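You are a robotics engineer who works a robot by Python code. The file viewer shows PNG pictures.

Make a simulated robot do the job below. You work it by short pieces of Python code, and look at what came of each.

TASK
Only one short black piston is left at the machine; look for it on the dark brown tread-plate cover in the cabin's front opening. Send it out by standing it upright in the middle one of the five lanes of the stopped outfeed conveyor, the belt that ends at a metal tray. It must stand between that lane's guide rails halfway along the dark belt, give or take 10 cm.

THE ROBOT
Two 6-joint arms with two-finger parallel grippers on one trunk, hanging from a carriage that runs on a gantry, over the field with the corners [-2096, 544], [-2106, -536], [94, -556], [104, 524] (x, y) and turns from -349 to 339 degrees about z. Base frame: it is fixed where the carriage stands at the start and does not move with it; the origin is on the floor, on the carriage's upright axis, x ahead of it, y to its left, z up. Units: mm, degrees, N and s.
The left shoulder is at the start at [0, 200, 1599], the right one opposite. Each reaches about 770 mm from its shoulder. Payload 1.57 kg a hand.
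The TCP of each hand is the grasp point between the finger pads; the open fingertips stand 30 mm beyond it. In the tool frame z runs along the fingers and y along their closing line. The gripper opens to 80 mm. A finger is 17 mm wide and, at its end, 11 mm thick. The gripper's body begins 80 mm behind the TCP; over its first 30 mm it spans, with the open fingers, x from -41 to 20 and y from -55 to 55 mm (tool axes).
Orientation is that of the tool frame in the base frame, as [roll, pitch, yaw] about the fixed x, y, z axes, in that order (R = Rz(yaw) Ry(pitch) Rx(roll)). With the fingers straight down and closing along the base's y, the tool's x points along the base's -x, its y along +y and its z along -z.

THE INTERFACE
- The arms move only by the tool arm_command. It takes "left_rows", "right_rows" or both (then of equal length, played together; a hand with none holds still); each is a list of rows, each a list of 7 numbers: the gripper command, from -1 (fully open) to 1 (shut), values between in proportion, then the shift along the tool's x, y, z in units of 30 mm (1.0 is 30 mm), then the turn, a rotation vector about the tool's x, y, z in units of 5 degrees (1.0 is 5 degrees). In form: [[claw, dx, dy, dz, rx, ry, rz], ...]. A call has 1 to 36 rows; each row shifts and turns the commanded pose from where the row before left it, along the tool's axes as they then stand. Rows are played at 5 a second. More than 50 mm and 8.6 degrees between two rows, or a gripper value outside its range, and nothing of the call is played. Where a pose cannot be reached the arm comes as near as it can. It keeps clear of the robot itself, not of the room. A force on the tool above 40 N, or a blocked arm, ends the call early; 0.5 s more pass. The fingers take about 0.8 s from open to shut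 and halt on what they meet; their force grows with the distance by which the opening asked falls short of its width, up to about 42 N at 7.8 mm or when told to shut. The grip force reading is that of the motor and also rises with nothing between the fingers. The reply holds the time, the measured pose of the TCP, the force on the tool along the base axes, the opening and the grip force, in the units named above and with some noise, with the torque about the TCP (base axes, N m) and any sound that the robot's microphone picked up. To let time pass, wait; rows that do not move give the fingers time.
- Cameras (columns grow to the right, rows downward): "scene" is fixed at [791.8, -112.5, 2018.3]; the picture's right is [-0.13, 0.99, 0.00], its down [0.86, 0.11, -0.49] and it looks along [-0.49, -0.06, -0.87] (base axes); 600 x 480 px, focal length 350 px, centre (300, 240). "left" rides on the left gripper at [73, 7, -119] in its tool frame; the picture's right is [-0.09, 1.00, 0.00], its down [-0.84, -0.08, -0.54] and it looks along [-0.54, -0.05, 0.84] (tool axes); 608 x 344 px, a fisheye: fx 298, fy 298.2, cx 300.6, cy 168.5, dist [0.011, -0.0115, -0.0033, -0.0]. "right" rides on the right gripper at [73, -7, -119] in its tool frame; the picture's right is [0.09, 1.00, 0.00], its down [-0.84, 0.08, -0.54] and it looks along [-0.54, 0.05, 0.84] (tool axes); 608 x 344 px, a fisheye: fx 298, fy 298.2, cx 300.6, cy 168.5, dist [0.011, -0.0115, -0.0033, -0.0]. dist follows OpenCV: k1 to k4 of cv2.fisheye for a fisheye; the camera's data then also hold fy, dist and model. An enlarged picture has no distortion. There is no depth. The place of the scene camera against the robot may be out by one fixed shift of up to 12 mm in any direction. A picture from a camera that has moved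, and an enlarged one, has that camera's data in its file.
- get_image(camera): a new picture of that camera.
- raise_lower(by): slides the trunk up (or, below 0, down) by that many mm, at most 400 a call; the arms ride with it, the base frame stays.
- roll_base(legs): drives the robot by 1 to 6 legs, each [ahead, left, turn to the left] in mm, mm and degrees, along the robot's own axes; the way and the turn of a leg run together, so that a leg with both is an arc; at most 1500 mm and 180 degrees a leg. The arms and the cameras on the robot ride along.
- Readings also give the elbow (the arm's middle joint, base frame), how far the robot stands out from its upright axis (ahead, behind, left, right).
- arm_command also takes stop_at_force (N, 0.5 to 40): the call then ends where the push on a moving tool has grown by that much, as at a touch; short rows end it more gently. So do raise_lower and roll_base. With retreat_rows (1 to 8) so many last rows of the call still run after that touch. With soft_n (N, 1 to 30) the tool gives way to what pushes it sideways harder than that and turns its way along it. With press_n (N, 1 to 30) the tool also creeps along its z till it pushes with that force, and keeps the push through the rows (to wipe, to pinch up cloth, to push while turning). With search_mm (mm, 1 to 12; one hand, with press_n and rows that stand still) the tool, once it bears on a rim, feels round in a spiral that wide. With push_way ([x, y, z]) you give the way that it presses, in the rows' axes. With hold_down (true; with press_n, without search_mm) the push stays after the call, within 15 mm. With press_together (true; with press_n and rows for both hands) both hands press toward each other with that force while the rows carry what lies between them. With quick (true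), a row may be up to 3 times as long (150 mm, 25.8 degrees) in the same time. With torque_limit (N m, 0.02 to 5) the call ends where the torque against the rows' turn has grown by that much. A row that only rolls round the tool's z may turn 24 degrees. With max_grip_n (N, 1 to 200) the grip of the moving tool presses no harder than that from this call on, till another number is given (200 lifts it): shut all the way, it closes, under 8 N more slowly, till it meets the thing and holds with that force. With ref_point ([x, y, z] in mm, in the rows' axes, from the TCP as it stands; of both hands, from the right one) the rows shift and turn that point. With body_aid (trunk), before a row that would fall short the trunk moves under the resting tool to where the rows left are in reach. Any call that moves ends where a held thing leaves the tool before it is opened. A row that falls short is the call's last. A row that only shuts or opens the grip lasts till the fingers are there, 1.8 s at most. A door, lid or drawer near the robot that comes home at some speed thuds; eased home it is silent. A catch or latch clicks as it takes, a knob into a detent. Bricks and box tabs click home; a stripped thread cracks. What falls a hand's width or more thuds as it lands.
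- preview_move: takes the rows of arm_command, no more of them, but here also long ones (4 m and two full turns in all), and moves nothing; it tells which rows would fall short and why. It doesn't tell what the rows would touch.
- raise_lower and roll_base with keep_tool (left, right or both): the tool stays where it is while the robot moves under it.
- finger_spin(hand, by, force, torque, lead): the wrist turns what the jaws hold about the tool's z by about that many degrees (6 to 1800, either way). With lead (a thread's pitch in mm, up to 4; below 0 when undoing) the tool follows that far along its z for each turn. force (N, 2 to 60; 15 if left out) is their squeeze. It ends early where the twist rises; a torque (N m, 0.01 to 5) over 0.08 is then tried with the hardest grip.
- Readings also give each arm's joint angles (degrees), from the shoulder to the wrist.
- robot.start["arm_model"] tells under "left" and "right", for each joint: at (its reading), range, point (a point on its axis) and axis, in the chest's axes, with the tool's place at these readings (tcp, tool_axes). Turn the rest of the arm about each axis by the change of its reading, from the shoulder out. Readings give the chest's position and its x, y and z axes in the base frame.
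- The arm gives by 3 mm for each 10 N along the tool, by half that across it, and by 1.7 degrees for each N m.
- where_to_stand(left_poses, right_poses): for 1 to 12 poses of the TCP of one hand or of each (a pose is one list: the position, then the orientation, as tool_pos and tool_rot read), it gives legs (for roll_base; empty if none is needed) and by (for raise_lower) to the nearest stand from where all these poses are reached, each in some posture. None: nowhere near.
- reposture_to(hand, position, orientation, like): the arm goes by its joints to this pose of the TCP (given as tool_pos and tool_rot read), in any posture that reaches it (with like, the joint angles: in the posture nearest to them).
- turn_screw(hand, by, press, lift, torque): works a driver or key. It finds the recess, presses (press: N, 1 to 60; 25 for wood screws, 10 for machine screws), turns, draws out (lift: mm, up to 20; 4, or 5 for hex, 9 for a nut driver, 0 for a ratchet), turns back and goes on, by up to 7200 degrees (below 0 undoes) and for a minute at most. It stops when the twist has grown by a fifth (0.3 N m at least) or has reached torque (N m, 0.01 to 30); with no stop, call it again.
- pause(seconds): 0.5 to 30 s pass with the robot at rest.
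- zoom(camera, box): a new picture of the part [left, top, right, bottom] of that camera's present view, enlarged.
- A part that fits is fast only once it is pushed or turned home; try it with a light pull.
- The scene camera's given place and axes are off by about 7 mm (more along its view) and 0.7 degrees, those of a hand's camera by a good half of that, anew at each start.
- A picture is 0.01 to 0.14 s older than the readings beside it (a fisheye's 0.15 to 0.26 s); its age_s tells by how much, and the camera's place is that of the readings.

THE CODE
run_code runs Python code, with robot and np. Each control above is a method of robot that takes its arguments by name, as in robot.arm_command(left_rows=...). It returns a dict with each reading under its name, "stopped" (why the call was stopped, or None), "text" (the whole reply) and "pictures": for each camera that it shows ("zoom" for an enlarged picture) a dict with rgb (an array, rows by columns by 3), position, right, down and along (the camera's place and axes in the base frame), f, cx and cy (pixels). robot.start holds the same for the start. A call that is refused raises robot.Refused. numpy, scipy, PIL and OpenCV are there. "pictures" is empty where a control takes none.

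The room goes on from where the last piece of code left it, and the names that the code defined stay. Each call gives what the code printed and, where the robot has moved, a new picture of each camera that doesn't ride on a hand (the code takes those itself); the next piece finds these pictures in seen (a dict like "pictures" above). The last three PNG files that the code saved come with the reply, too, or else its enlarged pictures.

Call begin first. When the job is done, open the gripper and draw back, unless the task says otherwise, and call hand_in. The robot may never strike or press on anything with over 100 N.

Request:
begin()

```text
The code runs in /workdir/runs/start0.
t: 0.0
left_tool_pos: [336.6, -6.2, 1001.1]
left_tool_rot: [180.0, 0.0, -179.9]
left_contact_force: [-1.2, -1.0, -0.2]
left_torque: [0.01, 0.01, -0.03]
left_finger_gap: 80.1
left_grasp_force: 0.1
left_joint angles: [-31.4, 39.8, 0.0, 15.3, 0.0, -55.0, 31.4]
left_elbow: [185.3, 79.6, 1387.2]
right_tool_pos: [329.1, -413.8, 1000.3]
right_tool_rot: [180.0, -0.1, -179.9]
right_contact_force: [0.0, -0.3, 0.5]
right_torque: [-0.01, 0.03, 0.0]
right_finger_gap: 80.2
right_grasp_force: 0.0
right_joint angles: [33.1, 39.6, 0.0, 15.4, 0.0, -55.0, -33.1]
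right_elbow: [180.6, -319.9, 1391.8]
trunk travel left (down, up): [-599.0, 37.0]
robot x, y, heading: [1.2, -1.7, -0.0]
stands out: [385.0, 94.0, 286.0, 469.0]
chest position: [-0.2, 0.4, 1599.3]
chest axes: [[1.0, 0.0, 0.0], [0.0, 1.0, 0.0], [0.0, 0.0, 1.0]]
at 0 s; pictures: scene
```

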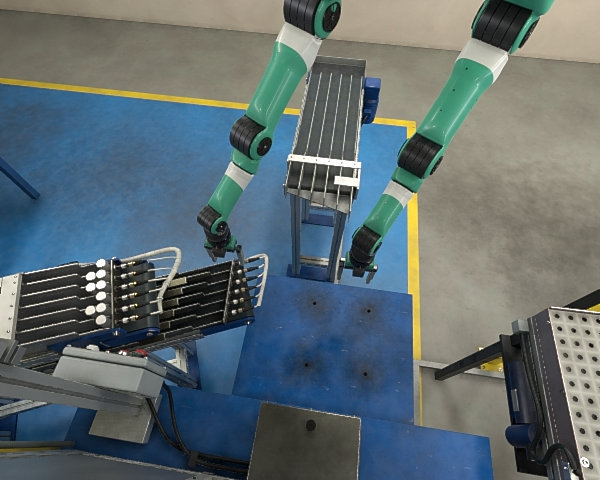

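```python
from PIL import Image
import json
def save(p,name,scale=1):
    im=Image.fromarray(np.asarray(p['rgb']).astype(np.uint8))
    if scale!=1: im=im.resize((int(im.width*scale),int(im.height*scale)),Image.LANCZOS)
    im.save(name)
print(robot.start.keys())
print(robot.start['arm_model'])
l=robot.get_image(camera='left'); r=robot.get_image(camera='right')
print(l['text'])
for k,v in l['pictures'].items(): print(k,{a:b for a,b in v.items() if a!='rgb'})
save(l['pictures']['left'],'l.png',1.5); save(r['pictures']['right'],'r.png',1.5)
save(robot.start['pictures']['scene'],'s.png',2)
```

```text
dict_keys(['stopped', 'text', 't', 'left_tool_pos', 'left_tool_rot', 'left_contact_force', 'left_torque', 'left_finger_gap', 'left_grasp_force', 'left_joint angles', 'left_elbow', 'right_tool_pos', 'right_tool_rot', 'right_contact_force', 'right_torque', 'right_finger_gap', 'right_grasp_force', 'right_joint angles', 'right_elbow', 'trunk travel left (down, up)', 'robot x, y, heading', 'stands out', 'chest position', 'chest axes', 'pictures', 'arm_model'])
{'left': {'at': [-31.44, 39.75, 0.0, 15.29, 0.0, -55.0, 31.44], 'range': [[-107.0, 107.0], [-66.0, 124.0], [0.0, 0.0], [2.0, 147.0], [-164.0, 164.0], [-55.0, 115.0], [-172.0, 172.0]], 'point': [[0.0, 199.6, 95.2], [0.0, 199.6, 0.0], [49.6, 169.3, -69.8], [187.2, 85.1, -211.5], [223.5, 63.0, -282.0], [335.3, -5.4, -373.6], [335.3, -5.4, -443.6]], 'axis': [[0.0, 0.0, 1.0], [-0.5216, -0.8532, 0.0], [0.0, 0.0, 0.0], [-0.5216, -0.8532, 0.0], [-0.6993, 0.4275, 0.5729], [-0.5216, -0.8532, 0.0], [-0.0007, 0.0004, 1.0]], 'slides': [False, False, False, False, False, False, False], 'tcp': [335.4, -5.5, -598.6], 'tool_axes': [[-1.0, 0.0, -0.0007], [0.0, 1.0, -0.0004], [0.0007, -0.0004, -1.0]]}, 'right': {'at': [33.05, 39.59, 0.0, 15.42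, 0.0, -55.0, -33.05], 'range': [[-107.0, 107.0], [-66.0, 124.0], [0.0, 0.0], [2.0, 147.0], [-164.0, 164.0], [-55.0, 115.0], [-172.0, 172.0]], 'point': [[0.0, -199.6, 95.2], [0.0, -199.6, 0.0], [48.5, -231.2, -70.0], [183.4, -318.9, -212.1], [219.0, -342.1, -282.6], [328.8, -413.5, -374.3], [328.8, -413.5, -444.3]], 'axis': [[0.0, 0.0, -1.0], [-0.5454, -0.8382, 0.0], [0.0, 0.0, 0.0], [-0.5454, -0.8382, 0.0], [0.6867, -0.4468, -0.5734], [-0.5454, -0.8382, 0.0001], [0.0001, -0.0002, -1.0]], 'slides': [False, False, False, False, False, False, False], 'tcp': [328.8, -413.5, -599.3], 'tool_axes': [[-1.0, -0.0001, -0.0001], [-0.0001, 1.0, -0.0002], [0.0001, -0.0002, -1.0]]}}
taken
left {'position': array([2.6320e+02, 2.0000e-01, 1.1201e+03]), 'right': array([ 9.280e-02,  9.956e-01, -6.000e-04]), 'down': array([ 0.8366, -0.0776,  0.5423]), 'along': array([ 0.5399, -0.0507, -0.8402]), 'f': 298.0, 'cx': 300.6, 'cy': 168.5, 'fy': 298.2, 'dist': array([ 0.011 , -0.0115, -0.0033, -0.    ]), 'model': 'fisheye', 'age_s': 0.177}
at 0 s; pictures: l.png, r.png, s.png
```

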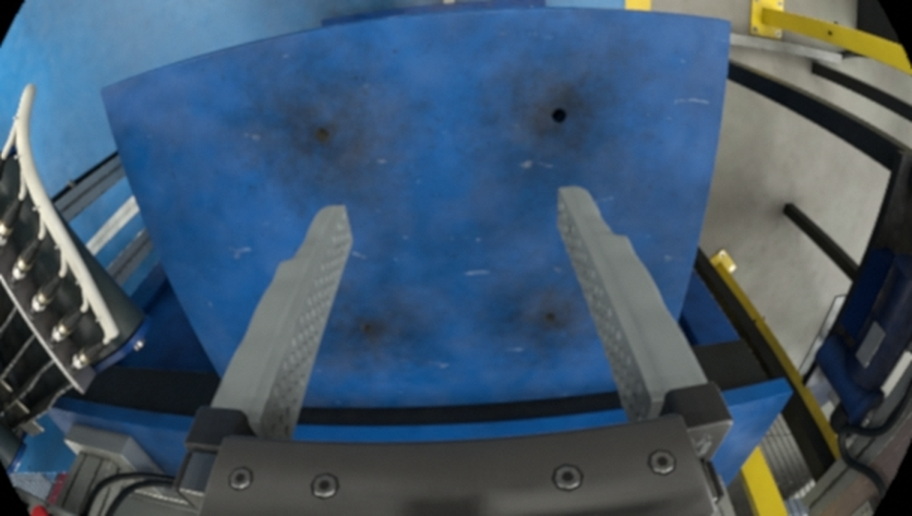

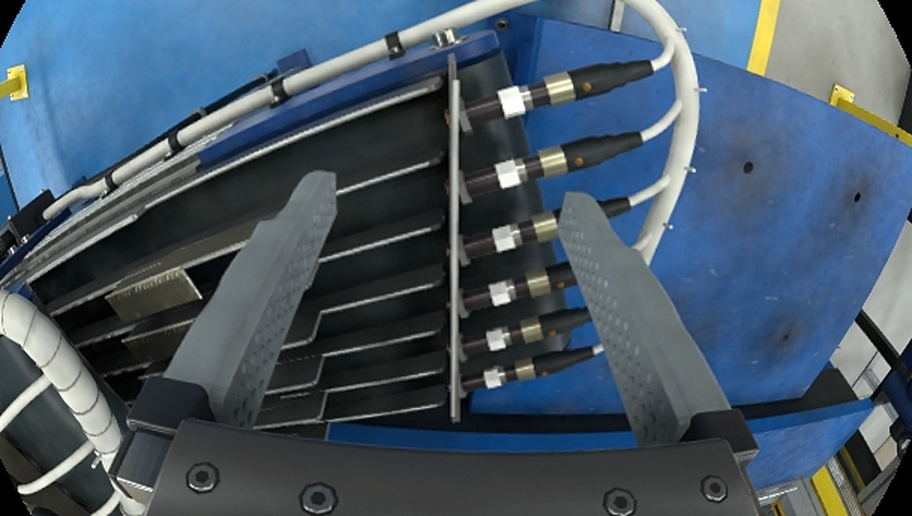

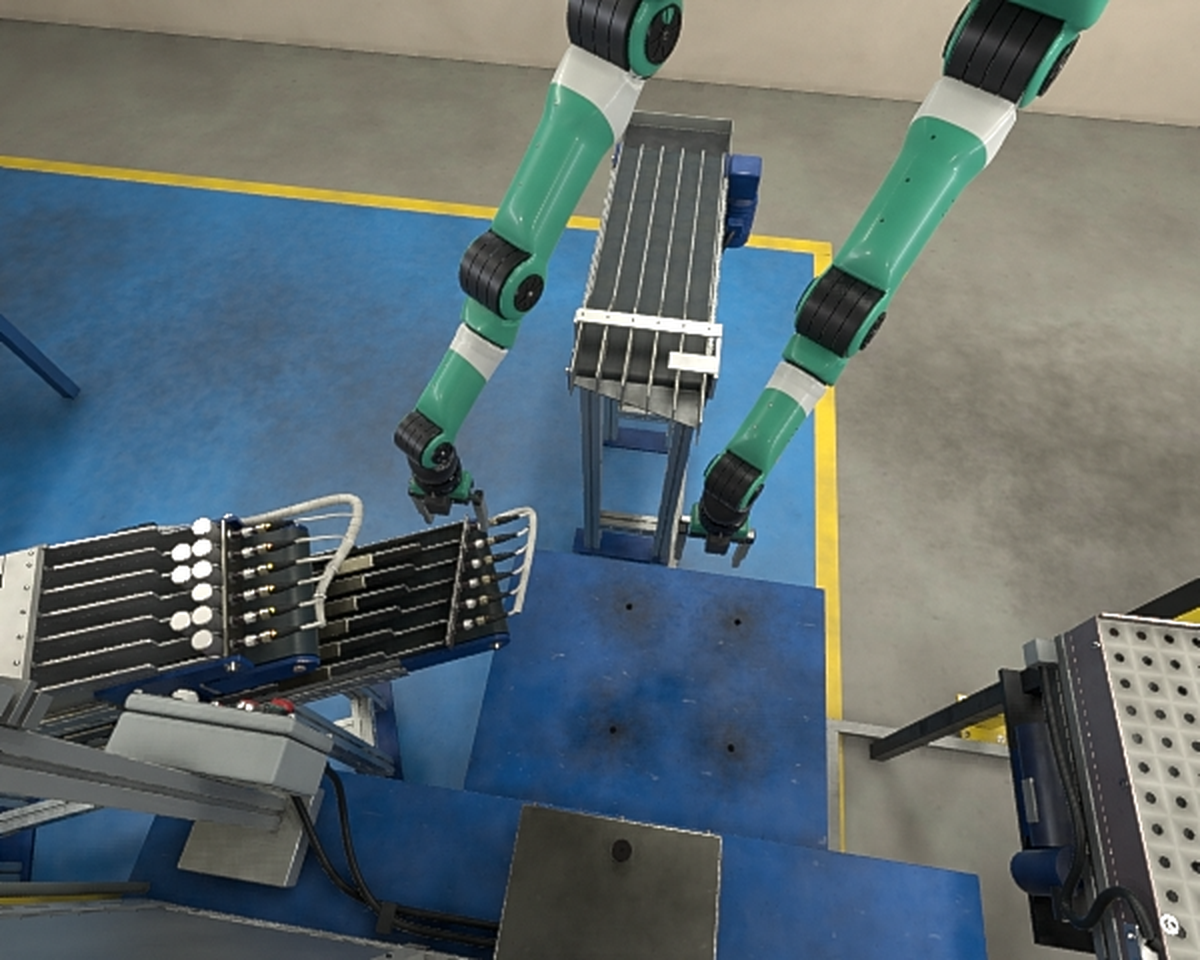

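```python
z1=robot.zoom(camera='scene',box=[240,385,380,480]); 
z2=robot.zoom(camera='scene',box=[260,45,400,215])
z3=robot.zoom(camera='scene',box=[290,410,335,446])
for z in (z1,z2,z3):
    p=z['pictures']['zoom']; print(p['rgb'].shape,{a:b for a,b in p.items() if a!='rgb'})
save(z1['pictures']['zoom'],'z1.png');save(z2['pictures']['zoom'],'z2.png');save(z3['pictures']['zoom'],'z3.png')
print({a:b for a,b in robot.start['pictures']['scene'].items() if a!='rgb'})
```

```text
(480, 600, 3) {'position': array([ 791.8, -112.5, 2018.3]), 'right': array([-0.1289,  0.9917,  0.    ]), 'down': array([ 0.8634,  0.1122, -0.4919]), 'along': array([-0.4878, -0.0634, -0.8707]), 'f': 1500.2, 'cx': 257.1, 'cy': -548.6, 'age_s': 0.019}
(480, 600, 3) {'position': array([ 791.8, -112.5, 2018.3]), 'right': array([-0.1289,  0.9917,  0.    ]), 'down': array([ 0.8634,  0.1122, -0.4919]), 'along': array([-0.4878, -0.0634, -0.8707]), 'f': 988.4, 'cx': 215.3, 'cy': 550.6, 'age_s': 0.019}
(480, 600, 3) {'position': array([ 791.8, -112.5, 2018.3]), 'right': array([-0.1289,  0.9917,  0.    ]), 'down': array([ 0.8634,  0.1122, -0.4919]), 'along': array([-0.4878, -0.0634, -0.8707]), 'f': 4667.4, 'cx': 133.3, 'cy': -2266.7, 'age_s': 0.019}
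{'position': array([ 791.8, -112.5, 2018.3]), 'right': array([-0.1289,  0.9917,  0.    ]), 'down': array([ 0.8634,  0.1122, -0.4919]), 'along': array([-0.4878, -0.0634, -0.8707]), 'f': 350.1, 'cx': 300.0, 'cy': 240.0, 'age_s': 0.019}
at 0 s; pictures: z1.png, z2.png, z3.png
```

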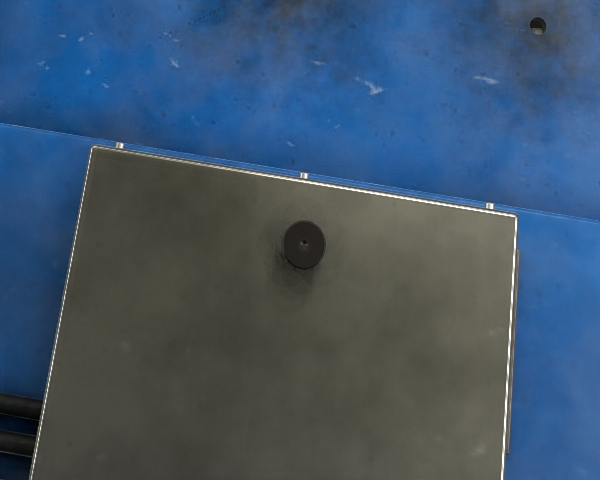

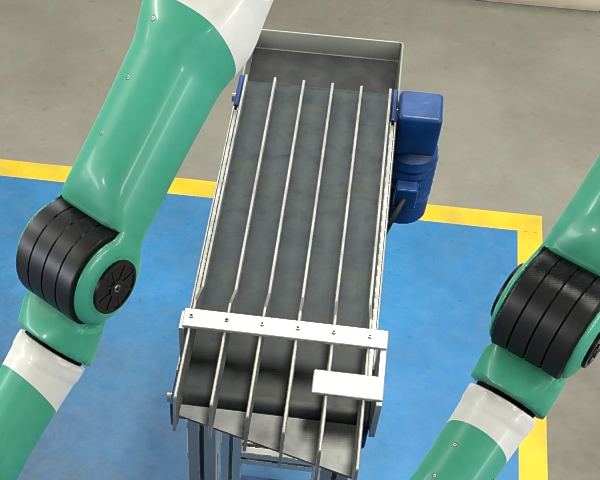

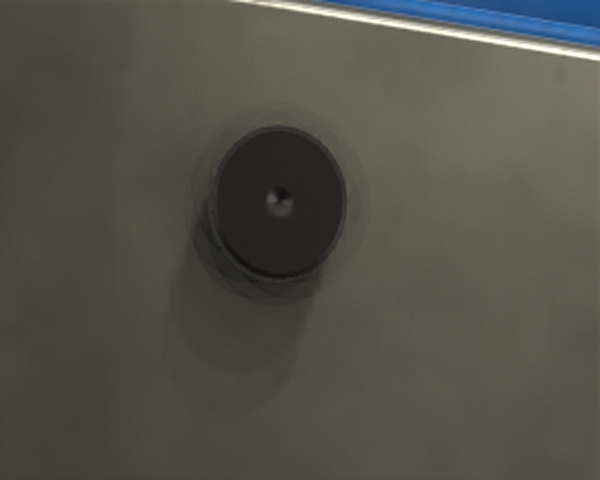

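```python
import cv2
from scipy.spatial.transform import Rotation as Rot
np.set_printoptions(precision=1,suppress=True,linewidth=150)
def ray(p,u,v):
    if p.get('model')=='fisheye':
        K=np.array([[p['f'],0,p['cx']],[0,p['fy'],p['cy']],[0,0,1.]])
        xd=(u-p['cx'])/p['f']; yd=(v-p['cy'])/p['fy']; td=np.hypot(xd,yd); k=p['dist']; th=td
        for _ in range(20):
            f=th*(1+k[0]*th**2+k[1]*th**4+k[2]*th**6+k[3]*th**8)-td
            df=1+3*k[0]*th**2+5*k[1]*th**4+7*k[2]*th**6+9*k[3]*th**8
            th-=f/df
        s=np.sin(th)/max(td,1e-9); c=np.array([xd*s,yd*s,np.cos(th)])
    else:
        c=np.array([(u-p['cx'])/p['f'],(v-p['cy'])/p.get('fy',p['f']),1.])
    d=c[0]*np.array(p['right'])+c[1]*np.array(p['down'])+c[2]*np.array(p['along'])
    return np.array(p['position'],float),d/np.linalg.norm(d)
def proj(p,X):
    d=np.array(X,float)-np.array(p['position']); c=np.array([d@p['right'],d@p['down'],d@p['along']])
    if p.get('model')=='fisheye':
        r=np.hypot(c[0],c[1]); th=np.arctan2(r,c[2]); k=p['dist']
        td=th*(1+k[0]*th**2+k[1]*th**4+k[2]*th**6+k[3]*th**8)
        return np.array([p['cx']+p['f']*td*c[0]/max(r,1e-9),p['cy']+p['fy']*td*c[1]/max(r,1e-9)])
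    return np.array([p['cx']+p['f']*c[0]/c[2],p['cy']+p.get('fy',p['f'])*c[1]/c[2]])
def atz(p,u,v,z):
    o,d=ray(p,u,v); return o+d*(z-o[2])/d[2]
def tri(*obs):
    A=np.zeros((3,3));b=np.zeros(3);rs=[ray(*o) for o in obs]
    for o,d in rs:
        M=np.eye(3)-np.outer(d,d);A+=M;b+=M@o
    X=np.linalg.solve(A,b)
    return X,[round(float(np.linalg.norm(np.cross(X-o,d))),1) for o,d in rs]
S0=robot.start['pictures']['scene']; L0=l['pictures']['left']; R0=r['pictures']['right']
for s,lp in [((629,606),(322,134)),((737,622),(559,115)),((613,730),(369,328)),((731,748),(551,317))]:
    print(tri((S0,s[0]/2,s[1]/2),(L0,lp[0]/1.5,lp[1]/1.5)))
print('sensor plate',tri((S0,466/2,519/2),(R0,452/1.5,60/1.5)))
Z3=z3['pictures']['zoom']
for z in (500,600,700,800,900,1000): print(z,atz(Z3,280,202,z))
Z2=z2['pictures']['zoom']
for z in (600,700,800,900): print(z,atz(Z2,317,88,z),atz(Z2,268,420,z), np.linalg.norm(atz(Z2,303,80,z)-atz(Z2,332,84,z)))
```

```text
(array([ 357.3, -114. ,  782.2]), [1.4, 1.4])
(array([361. ,  80. , 779.5]), [3.3, 3.3])
(array([ 575. , -117.7,  770.2]), [0.7, 0.7])
(array([578.2,  79.3, 770.2]), [2.7, 2.7])
sensor plate (array([ 284.1, -416.4,  918.3]), [1.6, 1.6])
500 [744.6 -76.1 500. ]
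600 [747.7 -78.5 600. ]
700 [750.8 -80.9 700. ]
800 [753.9 -83.3 800. ]
900 [757.  -85.7 900. ]
1000 [ 760.1  -88.1 1000. ]
600 [-1212.6  -143.2   600. ] [-279.8 -157.1  600. ] 66.08810840707686
700 [-1071.3  -141.1   700. ] [-204.3 -154.   700. ] 61.428437786821846
800 [-930.  -138.9  800. ] [-128.7 -150.8  800. ] 56.768767166566796
900 [-788.6 -136.7  900. ] [ -53.1 -147.7  900. ] 52.109096546311804
at 0 s; pictures: none, as the robot has not moved
```

```python
ST=dict(robot.start)
GR={'left':-1.0,'right':-1.0}
def upd(r):
    for k,v in r.items():
        if k not in('pictures',): ST[k]=v
    return r
def RM(rpy): return Rot.from_euler('xyz',rpy,degrees=True).as_matrix()
def RPY(R): return Rot.from_matrix(R).as_euler('xyz',degrees=True)
def pose(h): return np.array(ST[h+'_tool_pos'],float),RM(ST[h+'_tool_rot'])
def mkrows(h,targets,step=25,astep=5,g=None,start=None):
    p,R=pose(h) if start is None else start
    g=GR[h] if g is None else g
    rows=[]
    for (p1,R1) in targets:
        p1=np.array(p1,float); R1=R if R1 is None else R1
        rv=Rot.from_matrix(R.T@R1).as_rotvec()
        n=int(max(1,np.ceil(np.linalg.norm(p1-p)/step),np.ceil(np.degrees(np.linalg.norm(rv))/astep)))
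        dp=(p1-p)/n; dR=Rot.from_rotvec(rv/n).as_matrix()
        for i in range(n):
            rows.append([float(g)]+[float(x) for x in R.T@dp/30]+[float(x) for x in np.degrees(rv/n)/5])
            R=R@dR; p=p+dp
    return rows
def show(h=None):
    for hh in ([h] if h else ['left','right']):
        print(hh,'pos',np.array(ST[hh+'_tool_pos']),'rot',np.array(ST[hh+'_tool_rot']),'F',np.array(ST[hh+'_contact_force']),'gap',ST[hh+'_finger_gap'],'gf',ST[hh+'_grasp_force'],'\n   q',np.array(ST[hh+'_joint angles']),'elbow',np.array(ST[hh+'_elbow']))
    print('base',ST['robot x, y, heading'],'chest',ST['chest position'],'t',ST['t'],'stopped',ST['stopped'])
def move(h,targets,step=25,astep=5,g=None,**kw):
    rows=mkrows(h,targets,step,astep,g)
    if g is not None: GR[h]=g
    for i in range(0,len(rows),36):
        r=upd(robot.arm_command(**{h+'_rows':rows[i:i+36]},**kw))
        if r['stopped']: print('STOPPED',r['text']); break
    return r
def prev(h,targets,step=50,astep=8):
    rows=mkrows(h,targets,step,astep)
    r=robot.preview_move(**{h+'_rows':rows}); print(r['text']); return r
def Rdown(yaw,tilt=0):
    # fingers down, tilted by tilt toward heading yaw; camera behind (as at start for yaw 0)
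    return Rot.from_euler('z',yaw,degrees=True).as_matrix()@Rot.from_euler('y',-tilt,degrees=True).as_matrix()@np.diag([-1,1,-1.])
def cam(h):
    return robot.get_image(camera=h)['pictures'][h]
def zoom(c,box): return robot.zoom(camera=c,box=[int(round(b)) for b in box])['pictures']['zoom']
print(Rdown(0,40)[:,2])
T=[([470,-6,1090],Rdown(0,45))]
prev('left',T)
```

```text
[ 0.6  0.  -0.8]
left hand would fall short: row 1, 2, 3, 4 (row 1: joint 3 at its end (1 is at the shoulder); short by 18.0 mm and 5.0 degrees; another posture of the arm reaches the last pose; with body_aid the robot looks for a place from which the rows are in reach)
at 0 s; pictures: scene
```

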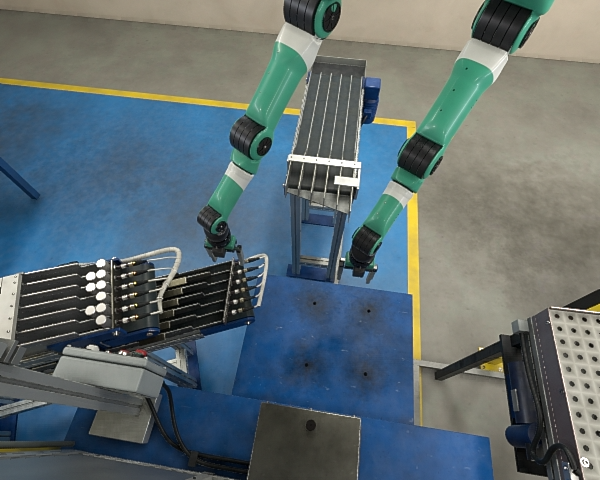

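```python
from scipy.optimize import least_squares
AM=robot.start['arm_model']
def fk(h,q,chest=None,axes=None,pts=False):
    m=AM[h]; R=np.eye(3); t=np.zeros(3); P=[]
    for i in range(7):
        a=np.array(m['axis'][i]); p=np.array(m['point'][i])
        P.append(R@p+t)
        if np.linalg.norm(a)<.5: continue
        Ri=Rot.from_rotvec(a/np.linalg.norm(a)*np.radians(q[i]-m['at'][i])).as_matrix()
        t=R@(p-Ri@p)+t; R=R@Ri
    tcp=R@np.array(m['tcp'])+t; Rt=R@np.array(m['tool_axes']).T
    c=np.array(ST['chest position'] if chest is None else chest,float); A=np.array(ST['chest axes']).T if axes is None else axes
    if pts: return np.array([A@p+c for p in P+[tcp]])
    return A@tcp+c,A@Rt
def ik(h,p,R,q0=None,chest=None,axes=None):
    idx=[0,1,3,4,5,6]; rg=np.array(AM[h]['range'])[idx]
    q0=np.array(ST[h+'_joint angles'] if q0 is None else q0,float)
    def f(x):
        q=np.zeros(7);q[idx]=x; pp,RR=fk(h,q,chest,axes)
        return np.r_[pp-p,np.degrees(Rot.from_matrix(RR.T@R).as_rotvec())*3]
    s=least_squares(f,np.clip(q0[idx],rg[:,0]+1e-3,rg[:,1]-1e-3),bounds=(rg[:,0],rg[:,1]))
    q=np.zeros(7);q[idx]=s.x
    return q,round(float(np.linalg.norm(s.fun)),1)
def Rz(a): return Rot.from_euler('z',a,degrees=True).as_matrix()
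print(fk('left',ST['left_joint angles']))
q=np.array(ST['left_joint angles'])
for p,t in [([470,-6,1090],45),([450,-6,1060],40),([430,-6,1080],45),([430,-6,1100],45),([450,-6,1150],55)]:
    print(p,t,ik('left',np.array(p),Rdown(0,t)))
for d in (10,20,30,45):
    qq=q.copy();qq[3]+=d;pp,RR=fk('left',qq);print(d,pp,RR[:,2]*100)
    qq=q.copy();qq[5]+=d;pp,RR=fk('left',qq);print(d,pp,RR[:,2]*100)
```

```text
(array([ 335.8,   -5.2, 1001.1]), array([[-1.,  0.,  0.],
       [-0.,  1., -0.],
       [-0., -0., -1.]]))
[470, -6, 1090] 45 (array([-33.5,  23.5,   0. ,  53.4, -35.1, -42.7,  52.4]), 0.0)
[450, -6, 1060] 40 (array([-34. ,  24.4,   0. ,  47.6, -32.5, -41.9,  52.7]), 0.0)
[430, -6, 1080] 45 (array([-37.2,  16.1,   0. ,  62.7, -36.2, -46.4,  55. ]), 0.0)
[430, -6, 1100] 45 (array([-37.2,  14.8,   0. ,  69.7, -33.3, -51.1,  50.7]), 0.0)
[450, -6, 1150] 55 (array([-37.8,  13.1,   0. ,  77.1, -41.1, -49.8,  53.3]), 0.0)
10 [ 390.9  -38.8 1037.2] [ 15.   -9.1 -98.4]
10 [ 369.2  -25.5 1004.6] [ 15.   -9.1 -98.4]
20 [ 439.8  -68.6 1084. ] [ 29.3 -17.9 -93.9]
20 [ 401.5  -45.3 1014.8] [ 29.3 -17.9 -93.9]
30 [ 481.1  -93.8 1140. ] [ 42.8 -26.1 -86.5]
30 [ 431.8  -63.8 1031.4] [ 42.8 -26.1 -86.5]
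45 [ 525.8 -121.1 1237.5] [ 60.5 -36.9 -70.6]
45 [ 471.6  -88.  1067.2] [ 60.5 -36.9 -70.6]
at 0 s; pictures: none, as the robot has not moved
```

```python
def jrows(h,q1,step=25,astep=5):
    q0=np.array(ST[h+'_joint angles'],float); q1=np.array(q1,float)
    for n in range(1,200):
        Ps=[fk(h,q0+(q1-q0)*i/n) for i in range(n+1)]
        if all(np.linalg.norm(Ps[i+1][0]-Ps[i][0])<step*.98 and np.degrees(Rot.from_matrix(Ps[i][1].T@Ps[i+1][1]).magnitude())<astep*.98 for i in range(n)): break
    return mkrows(h,Ps[1:],step,astep,start=Ps[0]),Ps
def jmove(h,q1,step=25,astep=5,**kw):
    rows,Ps=jrows(h,q1,step,astep)
    for i in range(0,len(rows),36):
        r=upd(robot.arm_command(**{h+'_rows':rows[i:i+36]},**kw))
        if r['stopped']: print('STOPPED',r['text']); break
    return r
q1,e=ik('left',np.array([450,-6,1080]),Rdown(0,42)); print(q1,e)
rows,Ps=jrows('left',q1); print(robot.preview_move(left_rows=rows)['text'])
r=jmove('left',q1); print(r['text'])
L1=cam('left'); save(L1,'l.png',2)
```

```text
[-34.5  21.2   0.   56.8 -31.8 -46.   50.3] 0.0
every row is in reach
t: 2.5
left_tool_pos: [449.6, -5.3, 1078.9]
left_tool_rot: [-180.0, 42.0, -180.0]
left_contact_force: [-0.5, 0.0, 0.2]
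left_torque: [0.01, -0.01, 0.01]
left_finger_gap: 80.1
left_grasp_force: 0.1
left_joint angles: [-34.5, 21.1, 0.0, 56.8, -31.8, -46.2, 50.4]
left_elbow: [117.2, 120.9, 1329.9]
right_tool_pos: [329.1, -413.9, 1000.3]
right_tool_rot: [180.0, -0.1, -179.9]
right_contact_force: [-0.4, 0.7, 0.3]
right_torque: [-0.02, 0.02, -0.03]
right_finger_gap: 80.2
right_grasp_force: 0.1
right_joint angles: [33.1, 39.4, 0.0, 16.0, 0.0, -55.3, -33.1]
right_elbow: [184.1, -318.2, 1386.5]
left joints allow a turn about the tool's z of: [220.0, -120.0]
trunk travel left (down, up): [-599.0, 37.0]
robot x, y, heading: [1.2, -1.7, -0.0]
stands out: [476.0, 94.0, 287.0, 469.0]
chest position: [-0.2, 0.4, 1599.2]
chest axes: [[1.0, 0.0, 0.0], [0.0, 1.0, 0.0], [0.0, 0.0, 1.0]]
at 2 s; pictures: scene, l.png
```

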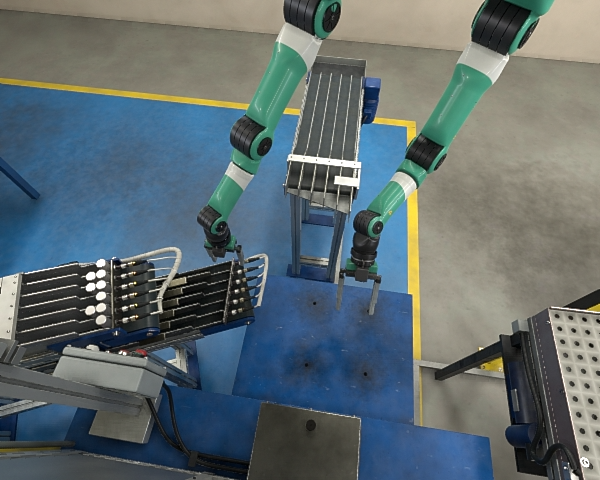

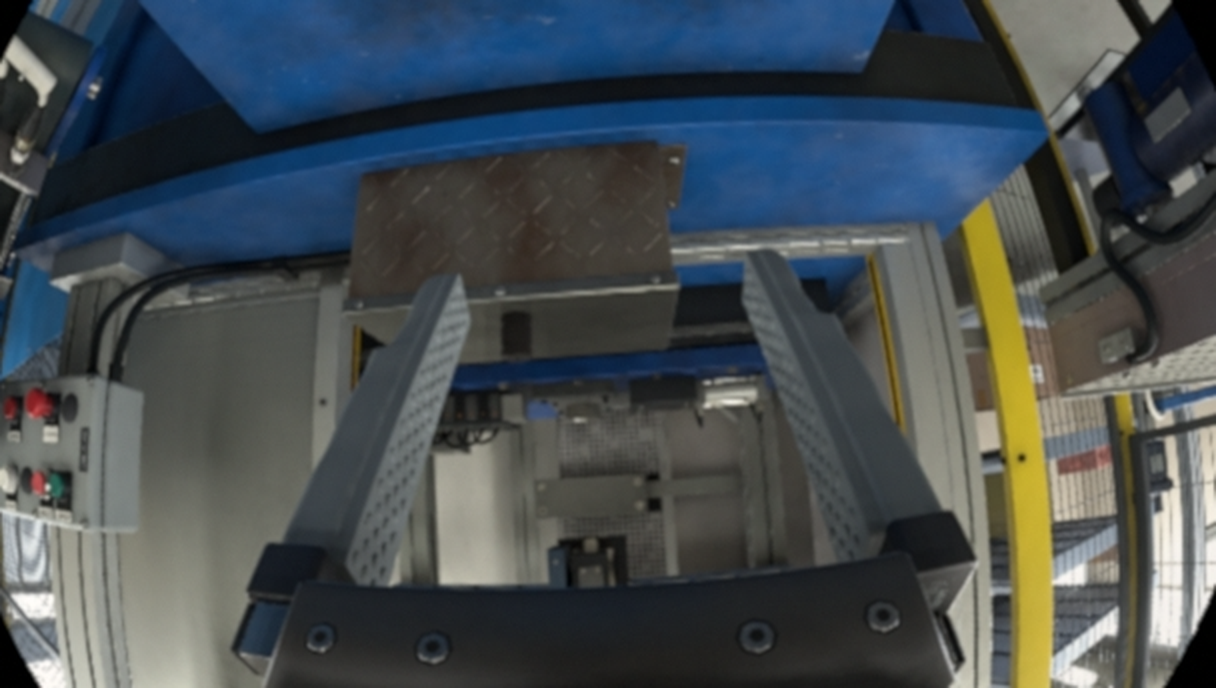

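```python
A=zoom('left',[160,60,360,200]); save(A,'a.png',1.5); print(A['rgb'].shape,{a:b for a,b in A.items() if a!='rgb'})
B=zoom('left',[228,145,288,190]); save(B,'b.png',1.5); print(B['rgb'].shape,{a:b for a,b in B.items() if a!='rgb'})
```

```text
(608, 608, 3) {'position': array([ 316.1,    0.4, 1119.6]), 'right': array([0.1, 1. , 0.1]), 'down': array([ 0.3, -0.1,  1. ]), 'along': array([ 1. , -0. , -0.3]), 'f': 814.4, 'cx': 435.7, 'cy': 425.4, 'age_s': 0.194}
(608, 608, 3) {'position': array([ 316.1,    0.4, 1119.6]), 'right': array([0.1, 1. , 0.1]), 'down': array([ 0.3, -0.1,  1. ]), 'along': array([ 1. , -0. , -0.3]), 'f': 2268.1, 'cx': 634.2, 'cy': 311.4, 'age_s': 0.194}
at 2 s; pictures: a.png, b.png
```

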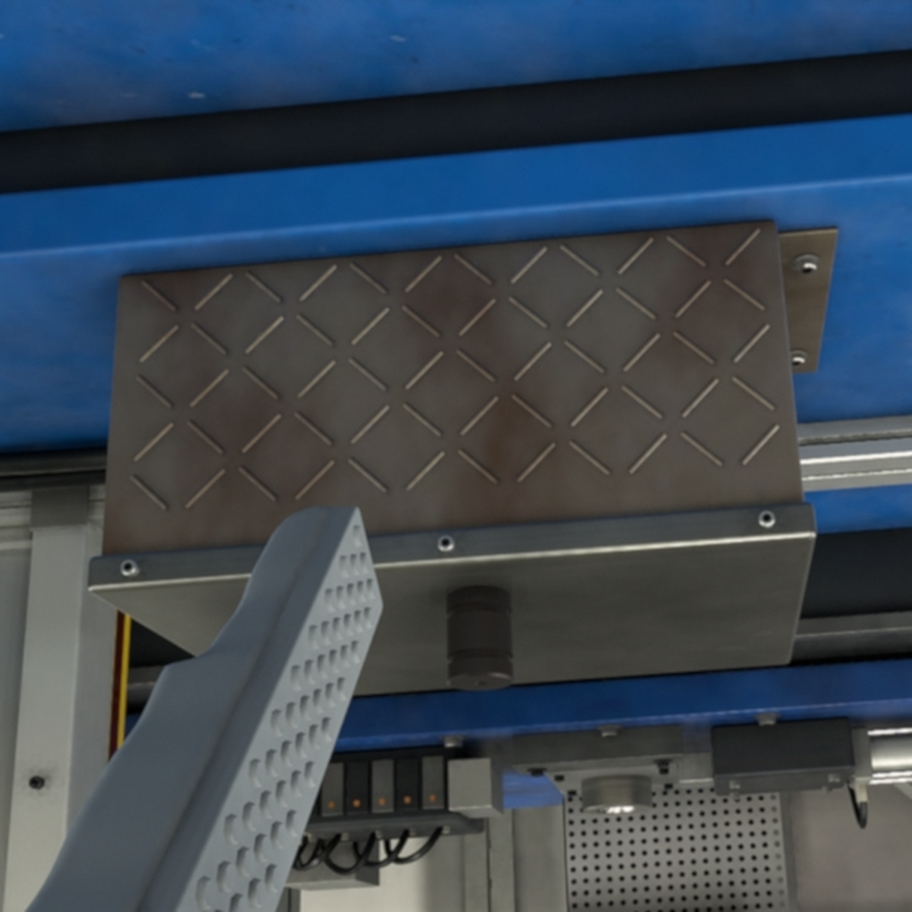

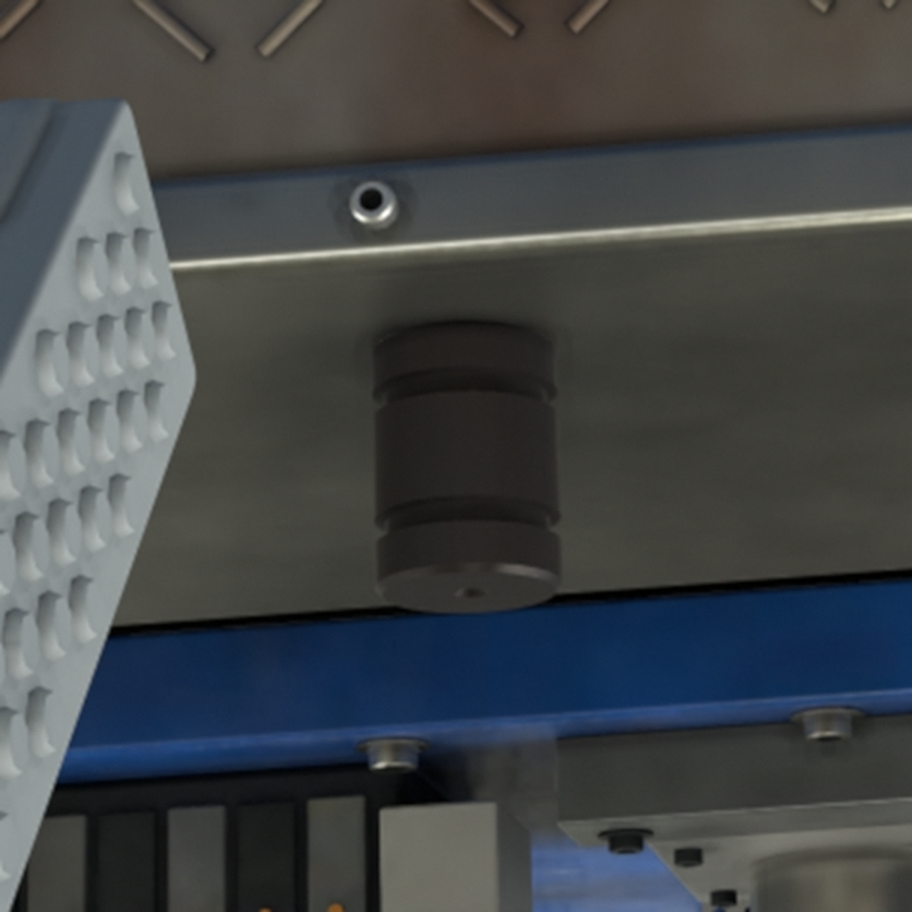

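```python
Z1=z1['pictures']['zoom']
top,e=tri((Z3,280,202),(B,470/1.5,592/1.5)); print('top',top,e)
print('corner -y',tri((Z1,92,147),(A,90/1.5,588/1.5)))
print('corner +y',tri((Z1,517,215),(A,814/1.5,534/1.5)))
print('screw',tri((Z1,304,174),(B,372/1.5,200/1.5)))
print('diam scene',np.linalg.norm(atz(Z3,212,200,top[2])-atz(Z3,348,204,top[2])))
o,d1=ray(B,378/1.5,585/1.5);o,d2=ray(B,561/1.5,580/1.5); print('diam hand',np.linalg.norm(d1-d2)*np.linalg.norm(top-o))
o,d=ray(B,464/1.5,320/1.5); hd=np.linalg.norm((top-o)[:2])-16.5; print('bottom',o+d*hd/np.linalg.norm(d[:2]))
C=zoom('left',[0,100,200,344]); save(C,'a.png',1.5)
D=zoom('left',[380,60,608,344]); save(D,'b.png',1.5)
E=zoom('scene',[0,240,300,480]); save(E,'c.png',1.5)
```

```text
top [ 760.5  -87.8 1008.7] [0.5, 0.5]
corner -y (array([ 723.2, -224.8,  971.7]), [2.8, 2.8])
corner +y (array([725.9,  40.8, 972.5]), [1.1, 1.1])
screw (array([719.8, -91.3, 966.5]), [0.6, 0.6])
diam scene 26.01260307861922
diam hand 24.580534855360902
bottom [744.4 -84.1 975.3]
at 2 s; pictures: a.png, b.png, c.png
```

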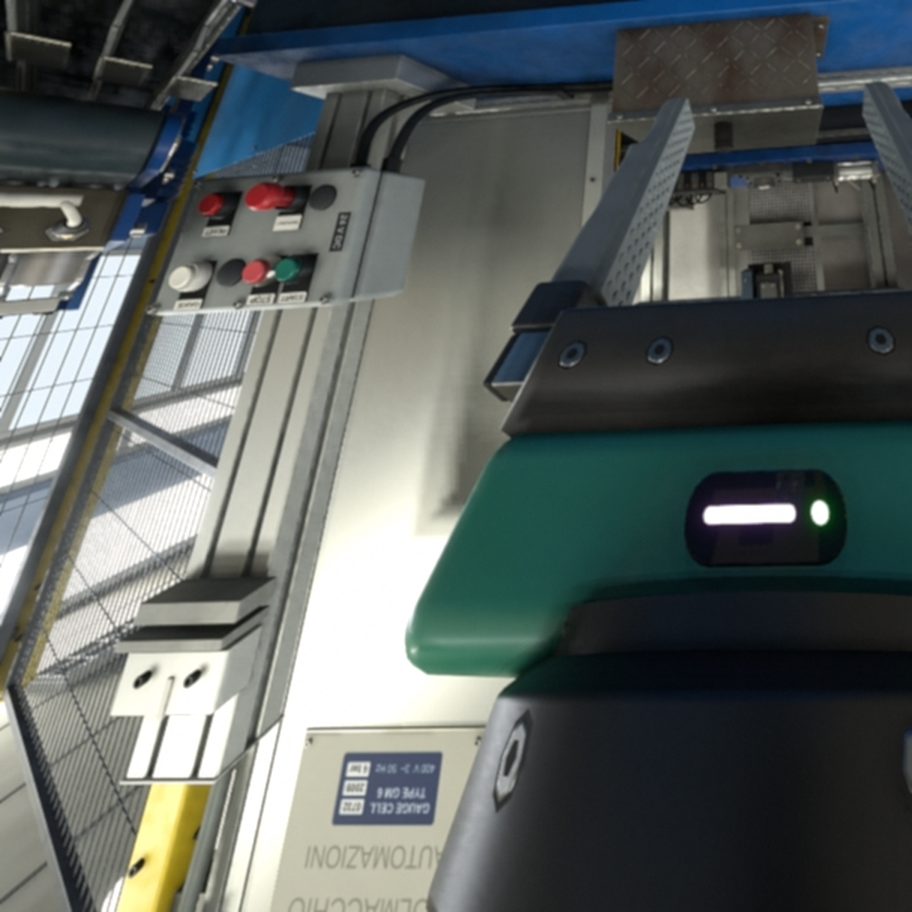

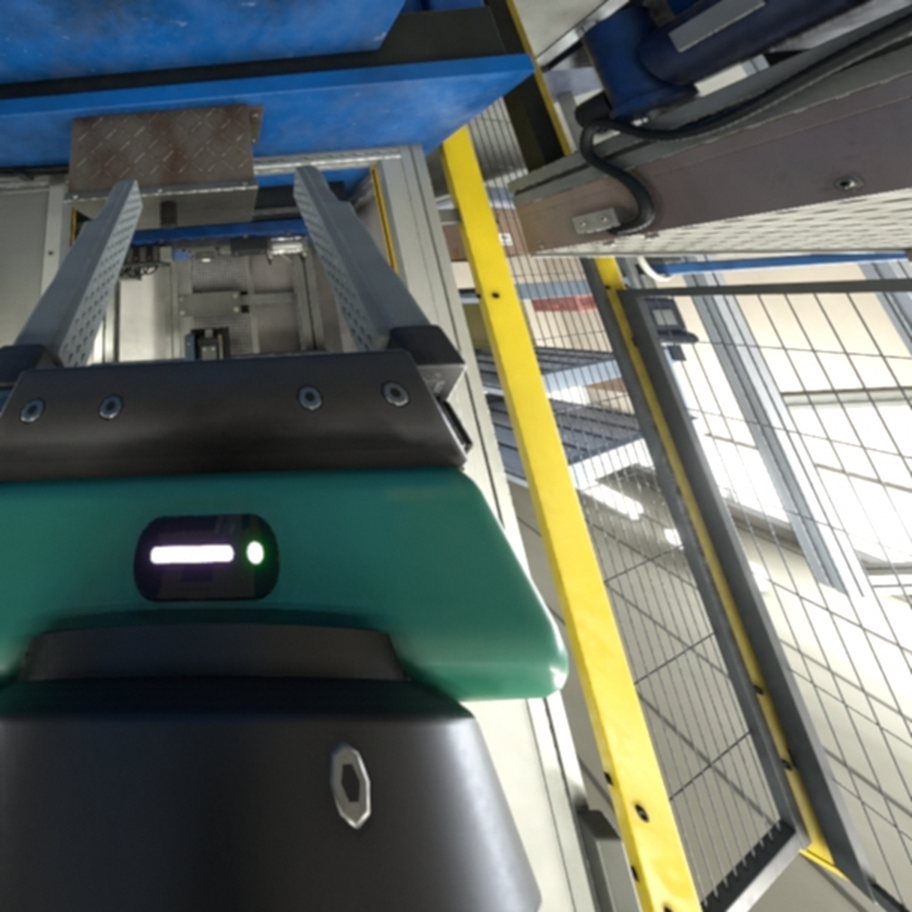

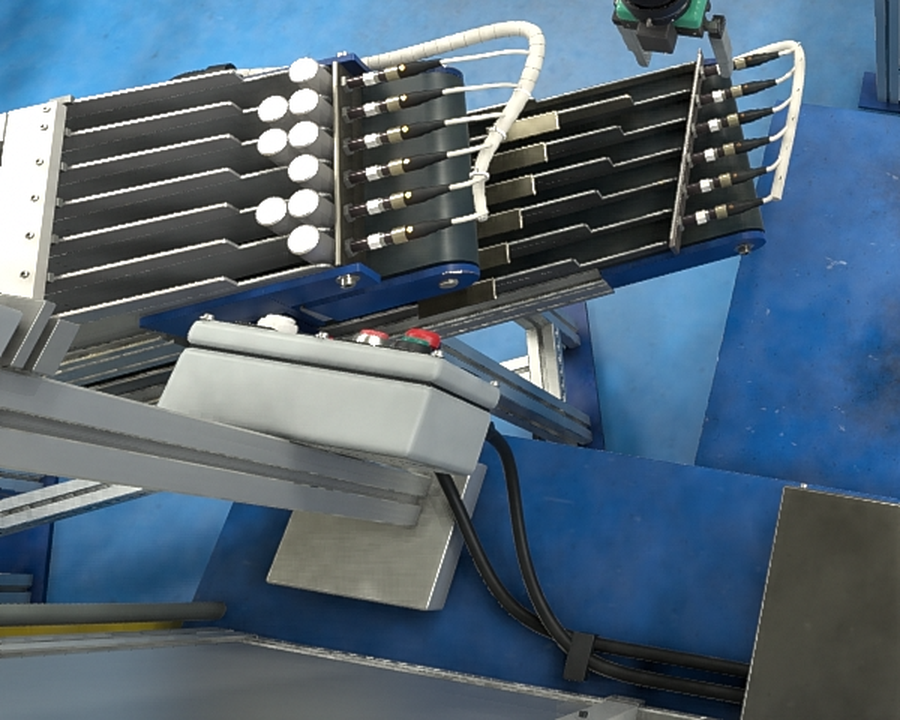

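```python
qr=np.array(ST['right_joint angles'])
for q in ([33,30,0,30,0,-55,-33],[20,15,0,50,0,-55,-20],[10,0,0,70,0,-55,0],[0,-15,0,90,0,-55,0],[0,-30,0,110,0,-55,0],[0,-45,0,130,0,-55,0]):
    P=fk('right',q,pts=True); p,R=fk('right',q); print(q,'tcp',p,'z',R[:,2]*100,'elbow',P[3],'wrist',P[5])
# reach for pick with turned carriage
for hd,cx,cy in [(0,90,-288),(-45,90,-230),(-60,90,-190),(-90,90,-88)]:
    for tilt in (0,5,10,15,20,30,40):
        best=None
        for cz in range(1300,1637,24):
            q,e=ik('left',np.array([760,-88,1018.]),Rdown(0,tilt),q0=[-hd,45,0,20,0,-50,0],chest=[cx,cy,cz],axes=Rz(hd))
            m=min(q[3]-2,q[5]+55)
            if e<.5 and (best is None or m>best[0]): best=(round(m,1),cz,q)
        if best: print(hd,tilt,best)
print('cable loop',tri((E,540/1.5,45/1.5),(R0,20/1.5,305/1.5)))
print('ctrl box corner',tri((E,500/1.5,395/1.5),(C,380/1.5,170/1.5)))
print('wall foot',atz(S0,210,470,800),atz(S0,210,470,850))
```

```text
[33, 30, 0, 30, 0, -55, -33] tcp [ 324.3 -409.9  983. ] z [  7.3  -4.8 -99.6] elbow [ 151.1 -297.4 1353.6] wrist [ 307.9 -399.2 1207.1]
[20, 15, 0, 50, 0, -55, -20] tcp [ 327.5 -318.4  964.1] z [ 16.3  -6.  -98.5] elbow [ 103.8 -237.  1315.3] wrist [ 290.8 -305.1 1185.6]
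[10, 0, 0, 70, 0, -55, 0] tcp [ 296.4 -251.5  967.2] z [ 25.5  -4.5 -96.6] elbow [  32.7 -205.  1296.3] wrist [ 239.1 -241.4 1184.5]
[0, -15, 0, 90, 0, -55, 0] tcp [ 249.1 -199.2  993.4] z [ 34.2  -0.  -94. ] elbow [ -46.3 -199.2 1298. ] wrist [ 172.2 -199.2 1204.9]
[0, -30, 0, 110, 0, -55, 0] tcp [ 198.1 -199.2 1042.5] z [ 42.3  -0.  -90.6] elbow [-122.7 -199.2 1320.2] wrist [ 103.1 -199.2 1246.4]
[0, -45, 0, 130, 0, -55, 0] tcp [ 153.1 -199.2 1112.7] z [ 50.   -0.  -86.6] elbow [-190.7 -199.2 1361.4] wrist [  40.6 -199.2 1307.6]
0 40 (np.float64(9.8), 1324, array([  0. ,  68.4,   0. ,  16.8,   0. , -45.2,  -0.1]))
-45 30 (np.float64(10.9), 1540, array([ 45.1,  34.6,   0. ,  39.5,   0.1, -44.1,  -0.2]))
-45 40 (np.float64(30.0), 1564, array([ 45.1,  31.8,   0. ,  32. ,   0.2, -23.8,  -0.3]))
-60 20 (np.float64(6.5), 1564, array([ 60.3,  38.2,   0. ,  30.3,   0.1, -48.5,  -0.4]))
-60 30 (np.float64(22.4), 1588, array([ 60.3,  32.6,   0. ,  30. ,   0.3, -32.6,  -0.6]))
-60 40 (np.float64(32.3), 1588, array([ 60.4,  25.1,   0. ,  37.5,   0.6, -22.7,  -0.8]))
-90 5 (np.float64(0.8), 1540, array([ 90. ,  54.5,   0. ,   4.7,   0. , -54.2,  -0. ]))
-90 15 (np.float64(12.4), 1588, array([ 90. ,  43.1,   0. ,  14.4,   0. , -42.5,  -0. ]))
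-90 20 (np.float64(6.8), 1588, array([ 90. ,  31.7,   0. ,  36.5,   0. , -48.2,  -0. ]))
-90 30 (np.float64(25.2), 1612, array([ 90. ,  28. ,   0. ,  31.8,   0. , -29.8,  -0. ]))
-90 40 (np.float64(34.0), 1612, array([ 90. ,  22. ,   0. ,  36. ,   0. , -17.9,  -0. ]))
cable loop (array([ 341.3, -554.6, 1042.3]), [6.8, 6.8])
ctrl box corner (array([ 691.3, -482.2, 1020.4]), [9.7, 9.7])
wall foot [ 906.7 -362.1  800. ] [ 901.9 -351.9  850. ]
at 2 s; pictures: none, as the robot has not moved
```

```python
r=upd(robot.raise_lower(by=35)); show()
r=upd(robot.roll_base(legs=[[-500,0,0]])); show()
R1=cam('right'); save(R1,'r.png',2)
```

```text
left pos [ 448.2   -5.8 1114.8] rot [-180.   42. -180.] F [-0.6  0.5  0.3] gap 80.1 gf 0.0 
   q [-34.6  21.2   0.   56.8 -31.9 -46.2  50.5] elbow [ 112.2  120.  1364.4]
right pos [ 328.3 -413.2 1033.8] rot [ 180.    -0.1 -179.9] F [-0.3  0.5  0.8] gap 80.2 gf 0.1 
   q [ 33.   39.6   0.   15.4   0.  -55.  -33.1] elbow [ 181.7 -315.3 1422.9]
base [1.2, -1.7, -0.0] chest [0.4, -0.6, 1633.8] t 3.7 stopped None
left pos [ -39.    -3.6 1114.6] rot [ 180.    41.9 -179.2] F [-1.1  0.2 -0.9] gap 80.1 gf 0.0 
   q [-34.6  21.2   0.   56.8 -31.9 -46.2  50.5] elbow [-373.7  117.3 1366.3]
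right pos [-154.7 -413.5 1035. ] rot [ 180.     0.  -179.4] F [0.  0.4 0.6] gap 80.2 gf 0.1 
   q [ 33.   39.6   0.   15.4   0.  -55.1 -33.1] elbow [-300.7 -319.4 1422.7]
base [-485.2, -0.3, 0.6] chest [-488.3, -2.0, 1635.5] t 6.7 stopped None
at 7 s; pictures: scene, r.png
```

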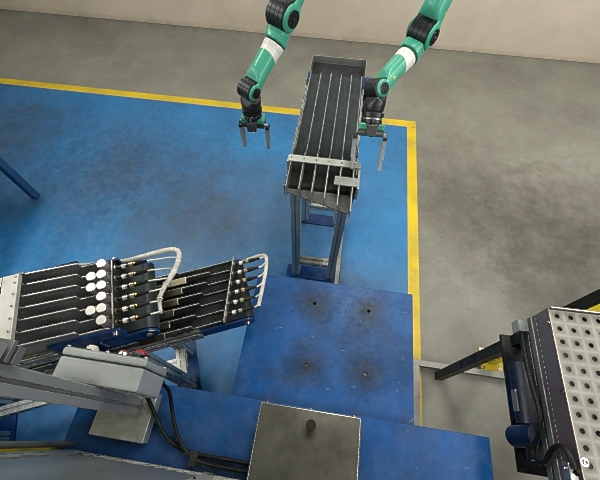

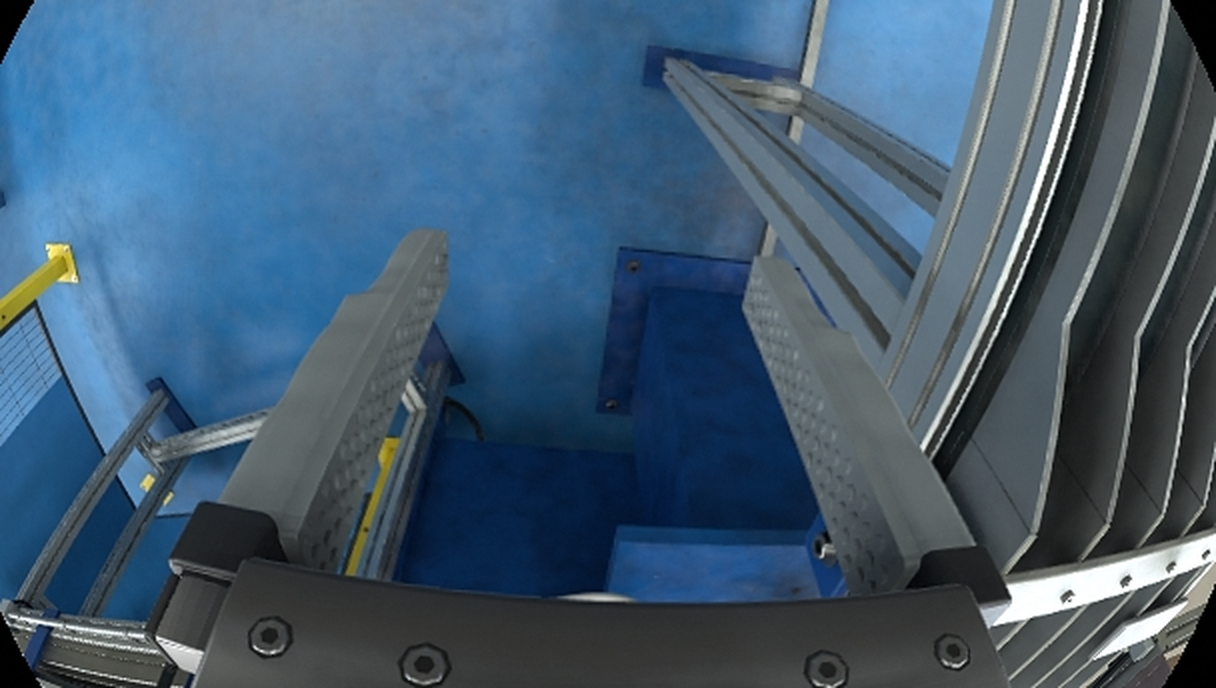

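```python
Z4=zoom('scene',[275,135,375,215]); save(Z4,'a.png',2)
Z5=zoom('scene',[290,50,390,130]); save(Z5,'b.png',2)
R2=zoom('right',[470,130,608,330]); save(R2,'c.png',1.5)
```

```text
at 7 s; pictures: a.png, b.png, c.png
```

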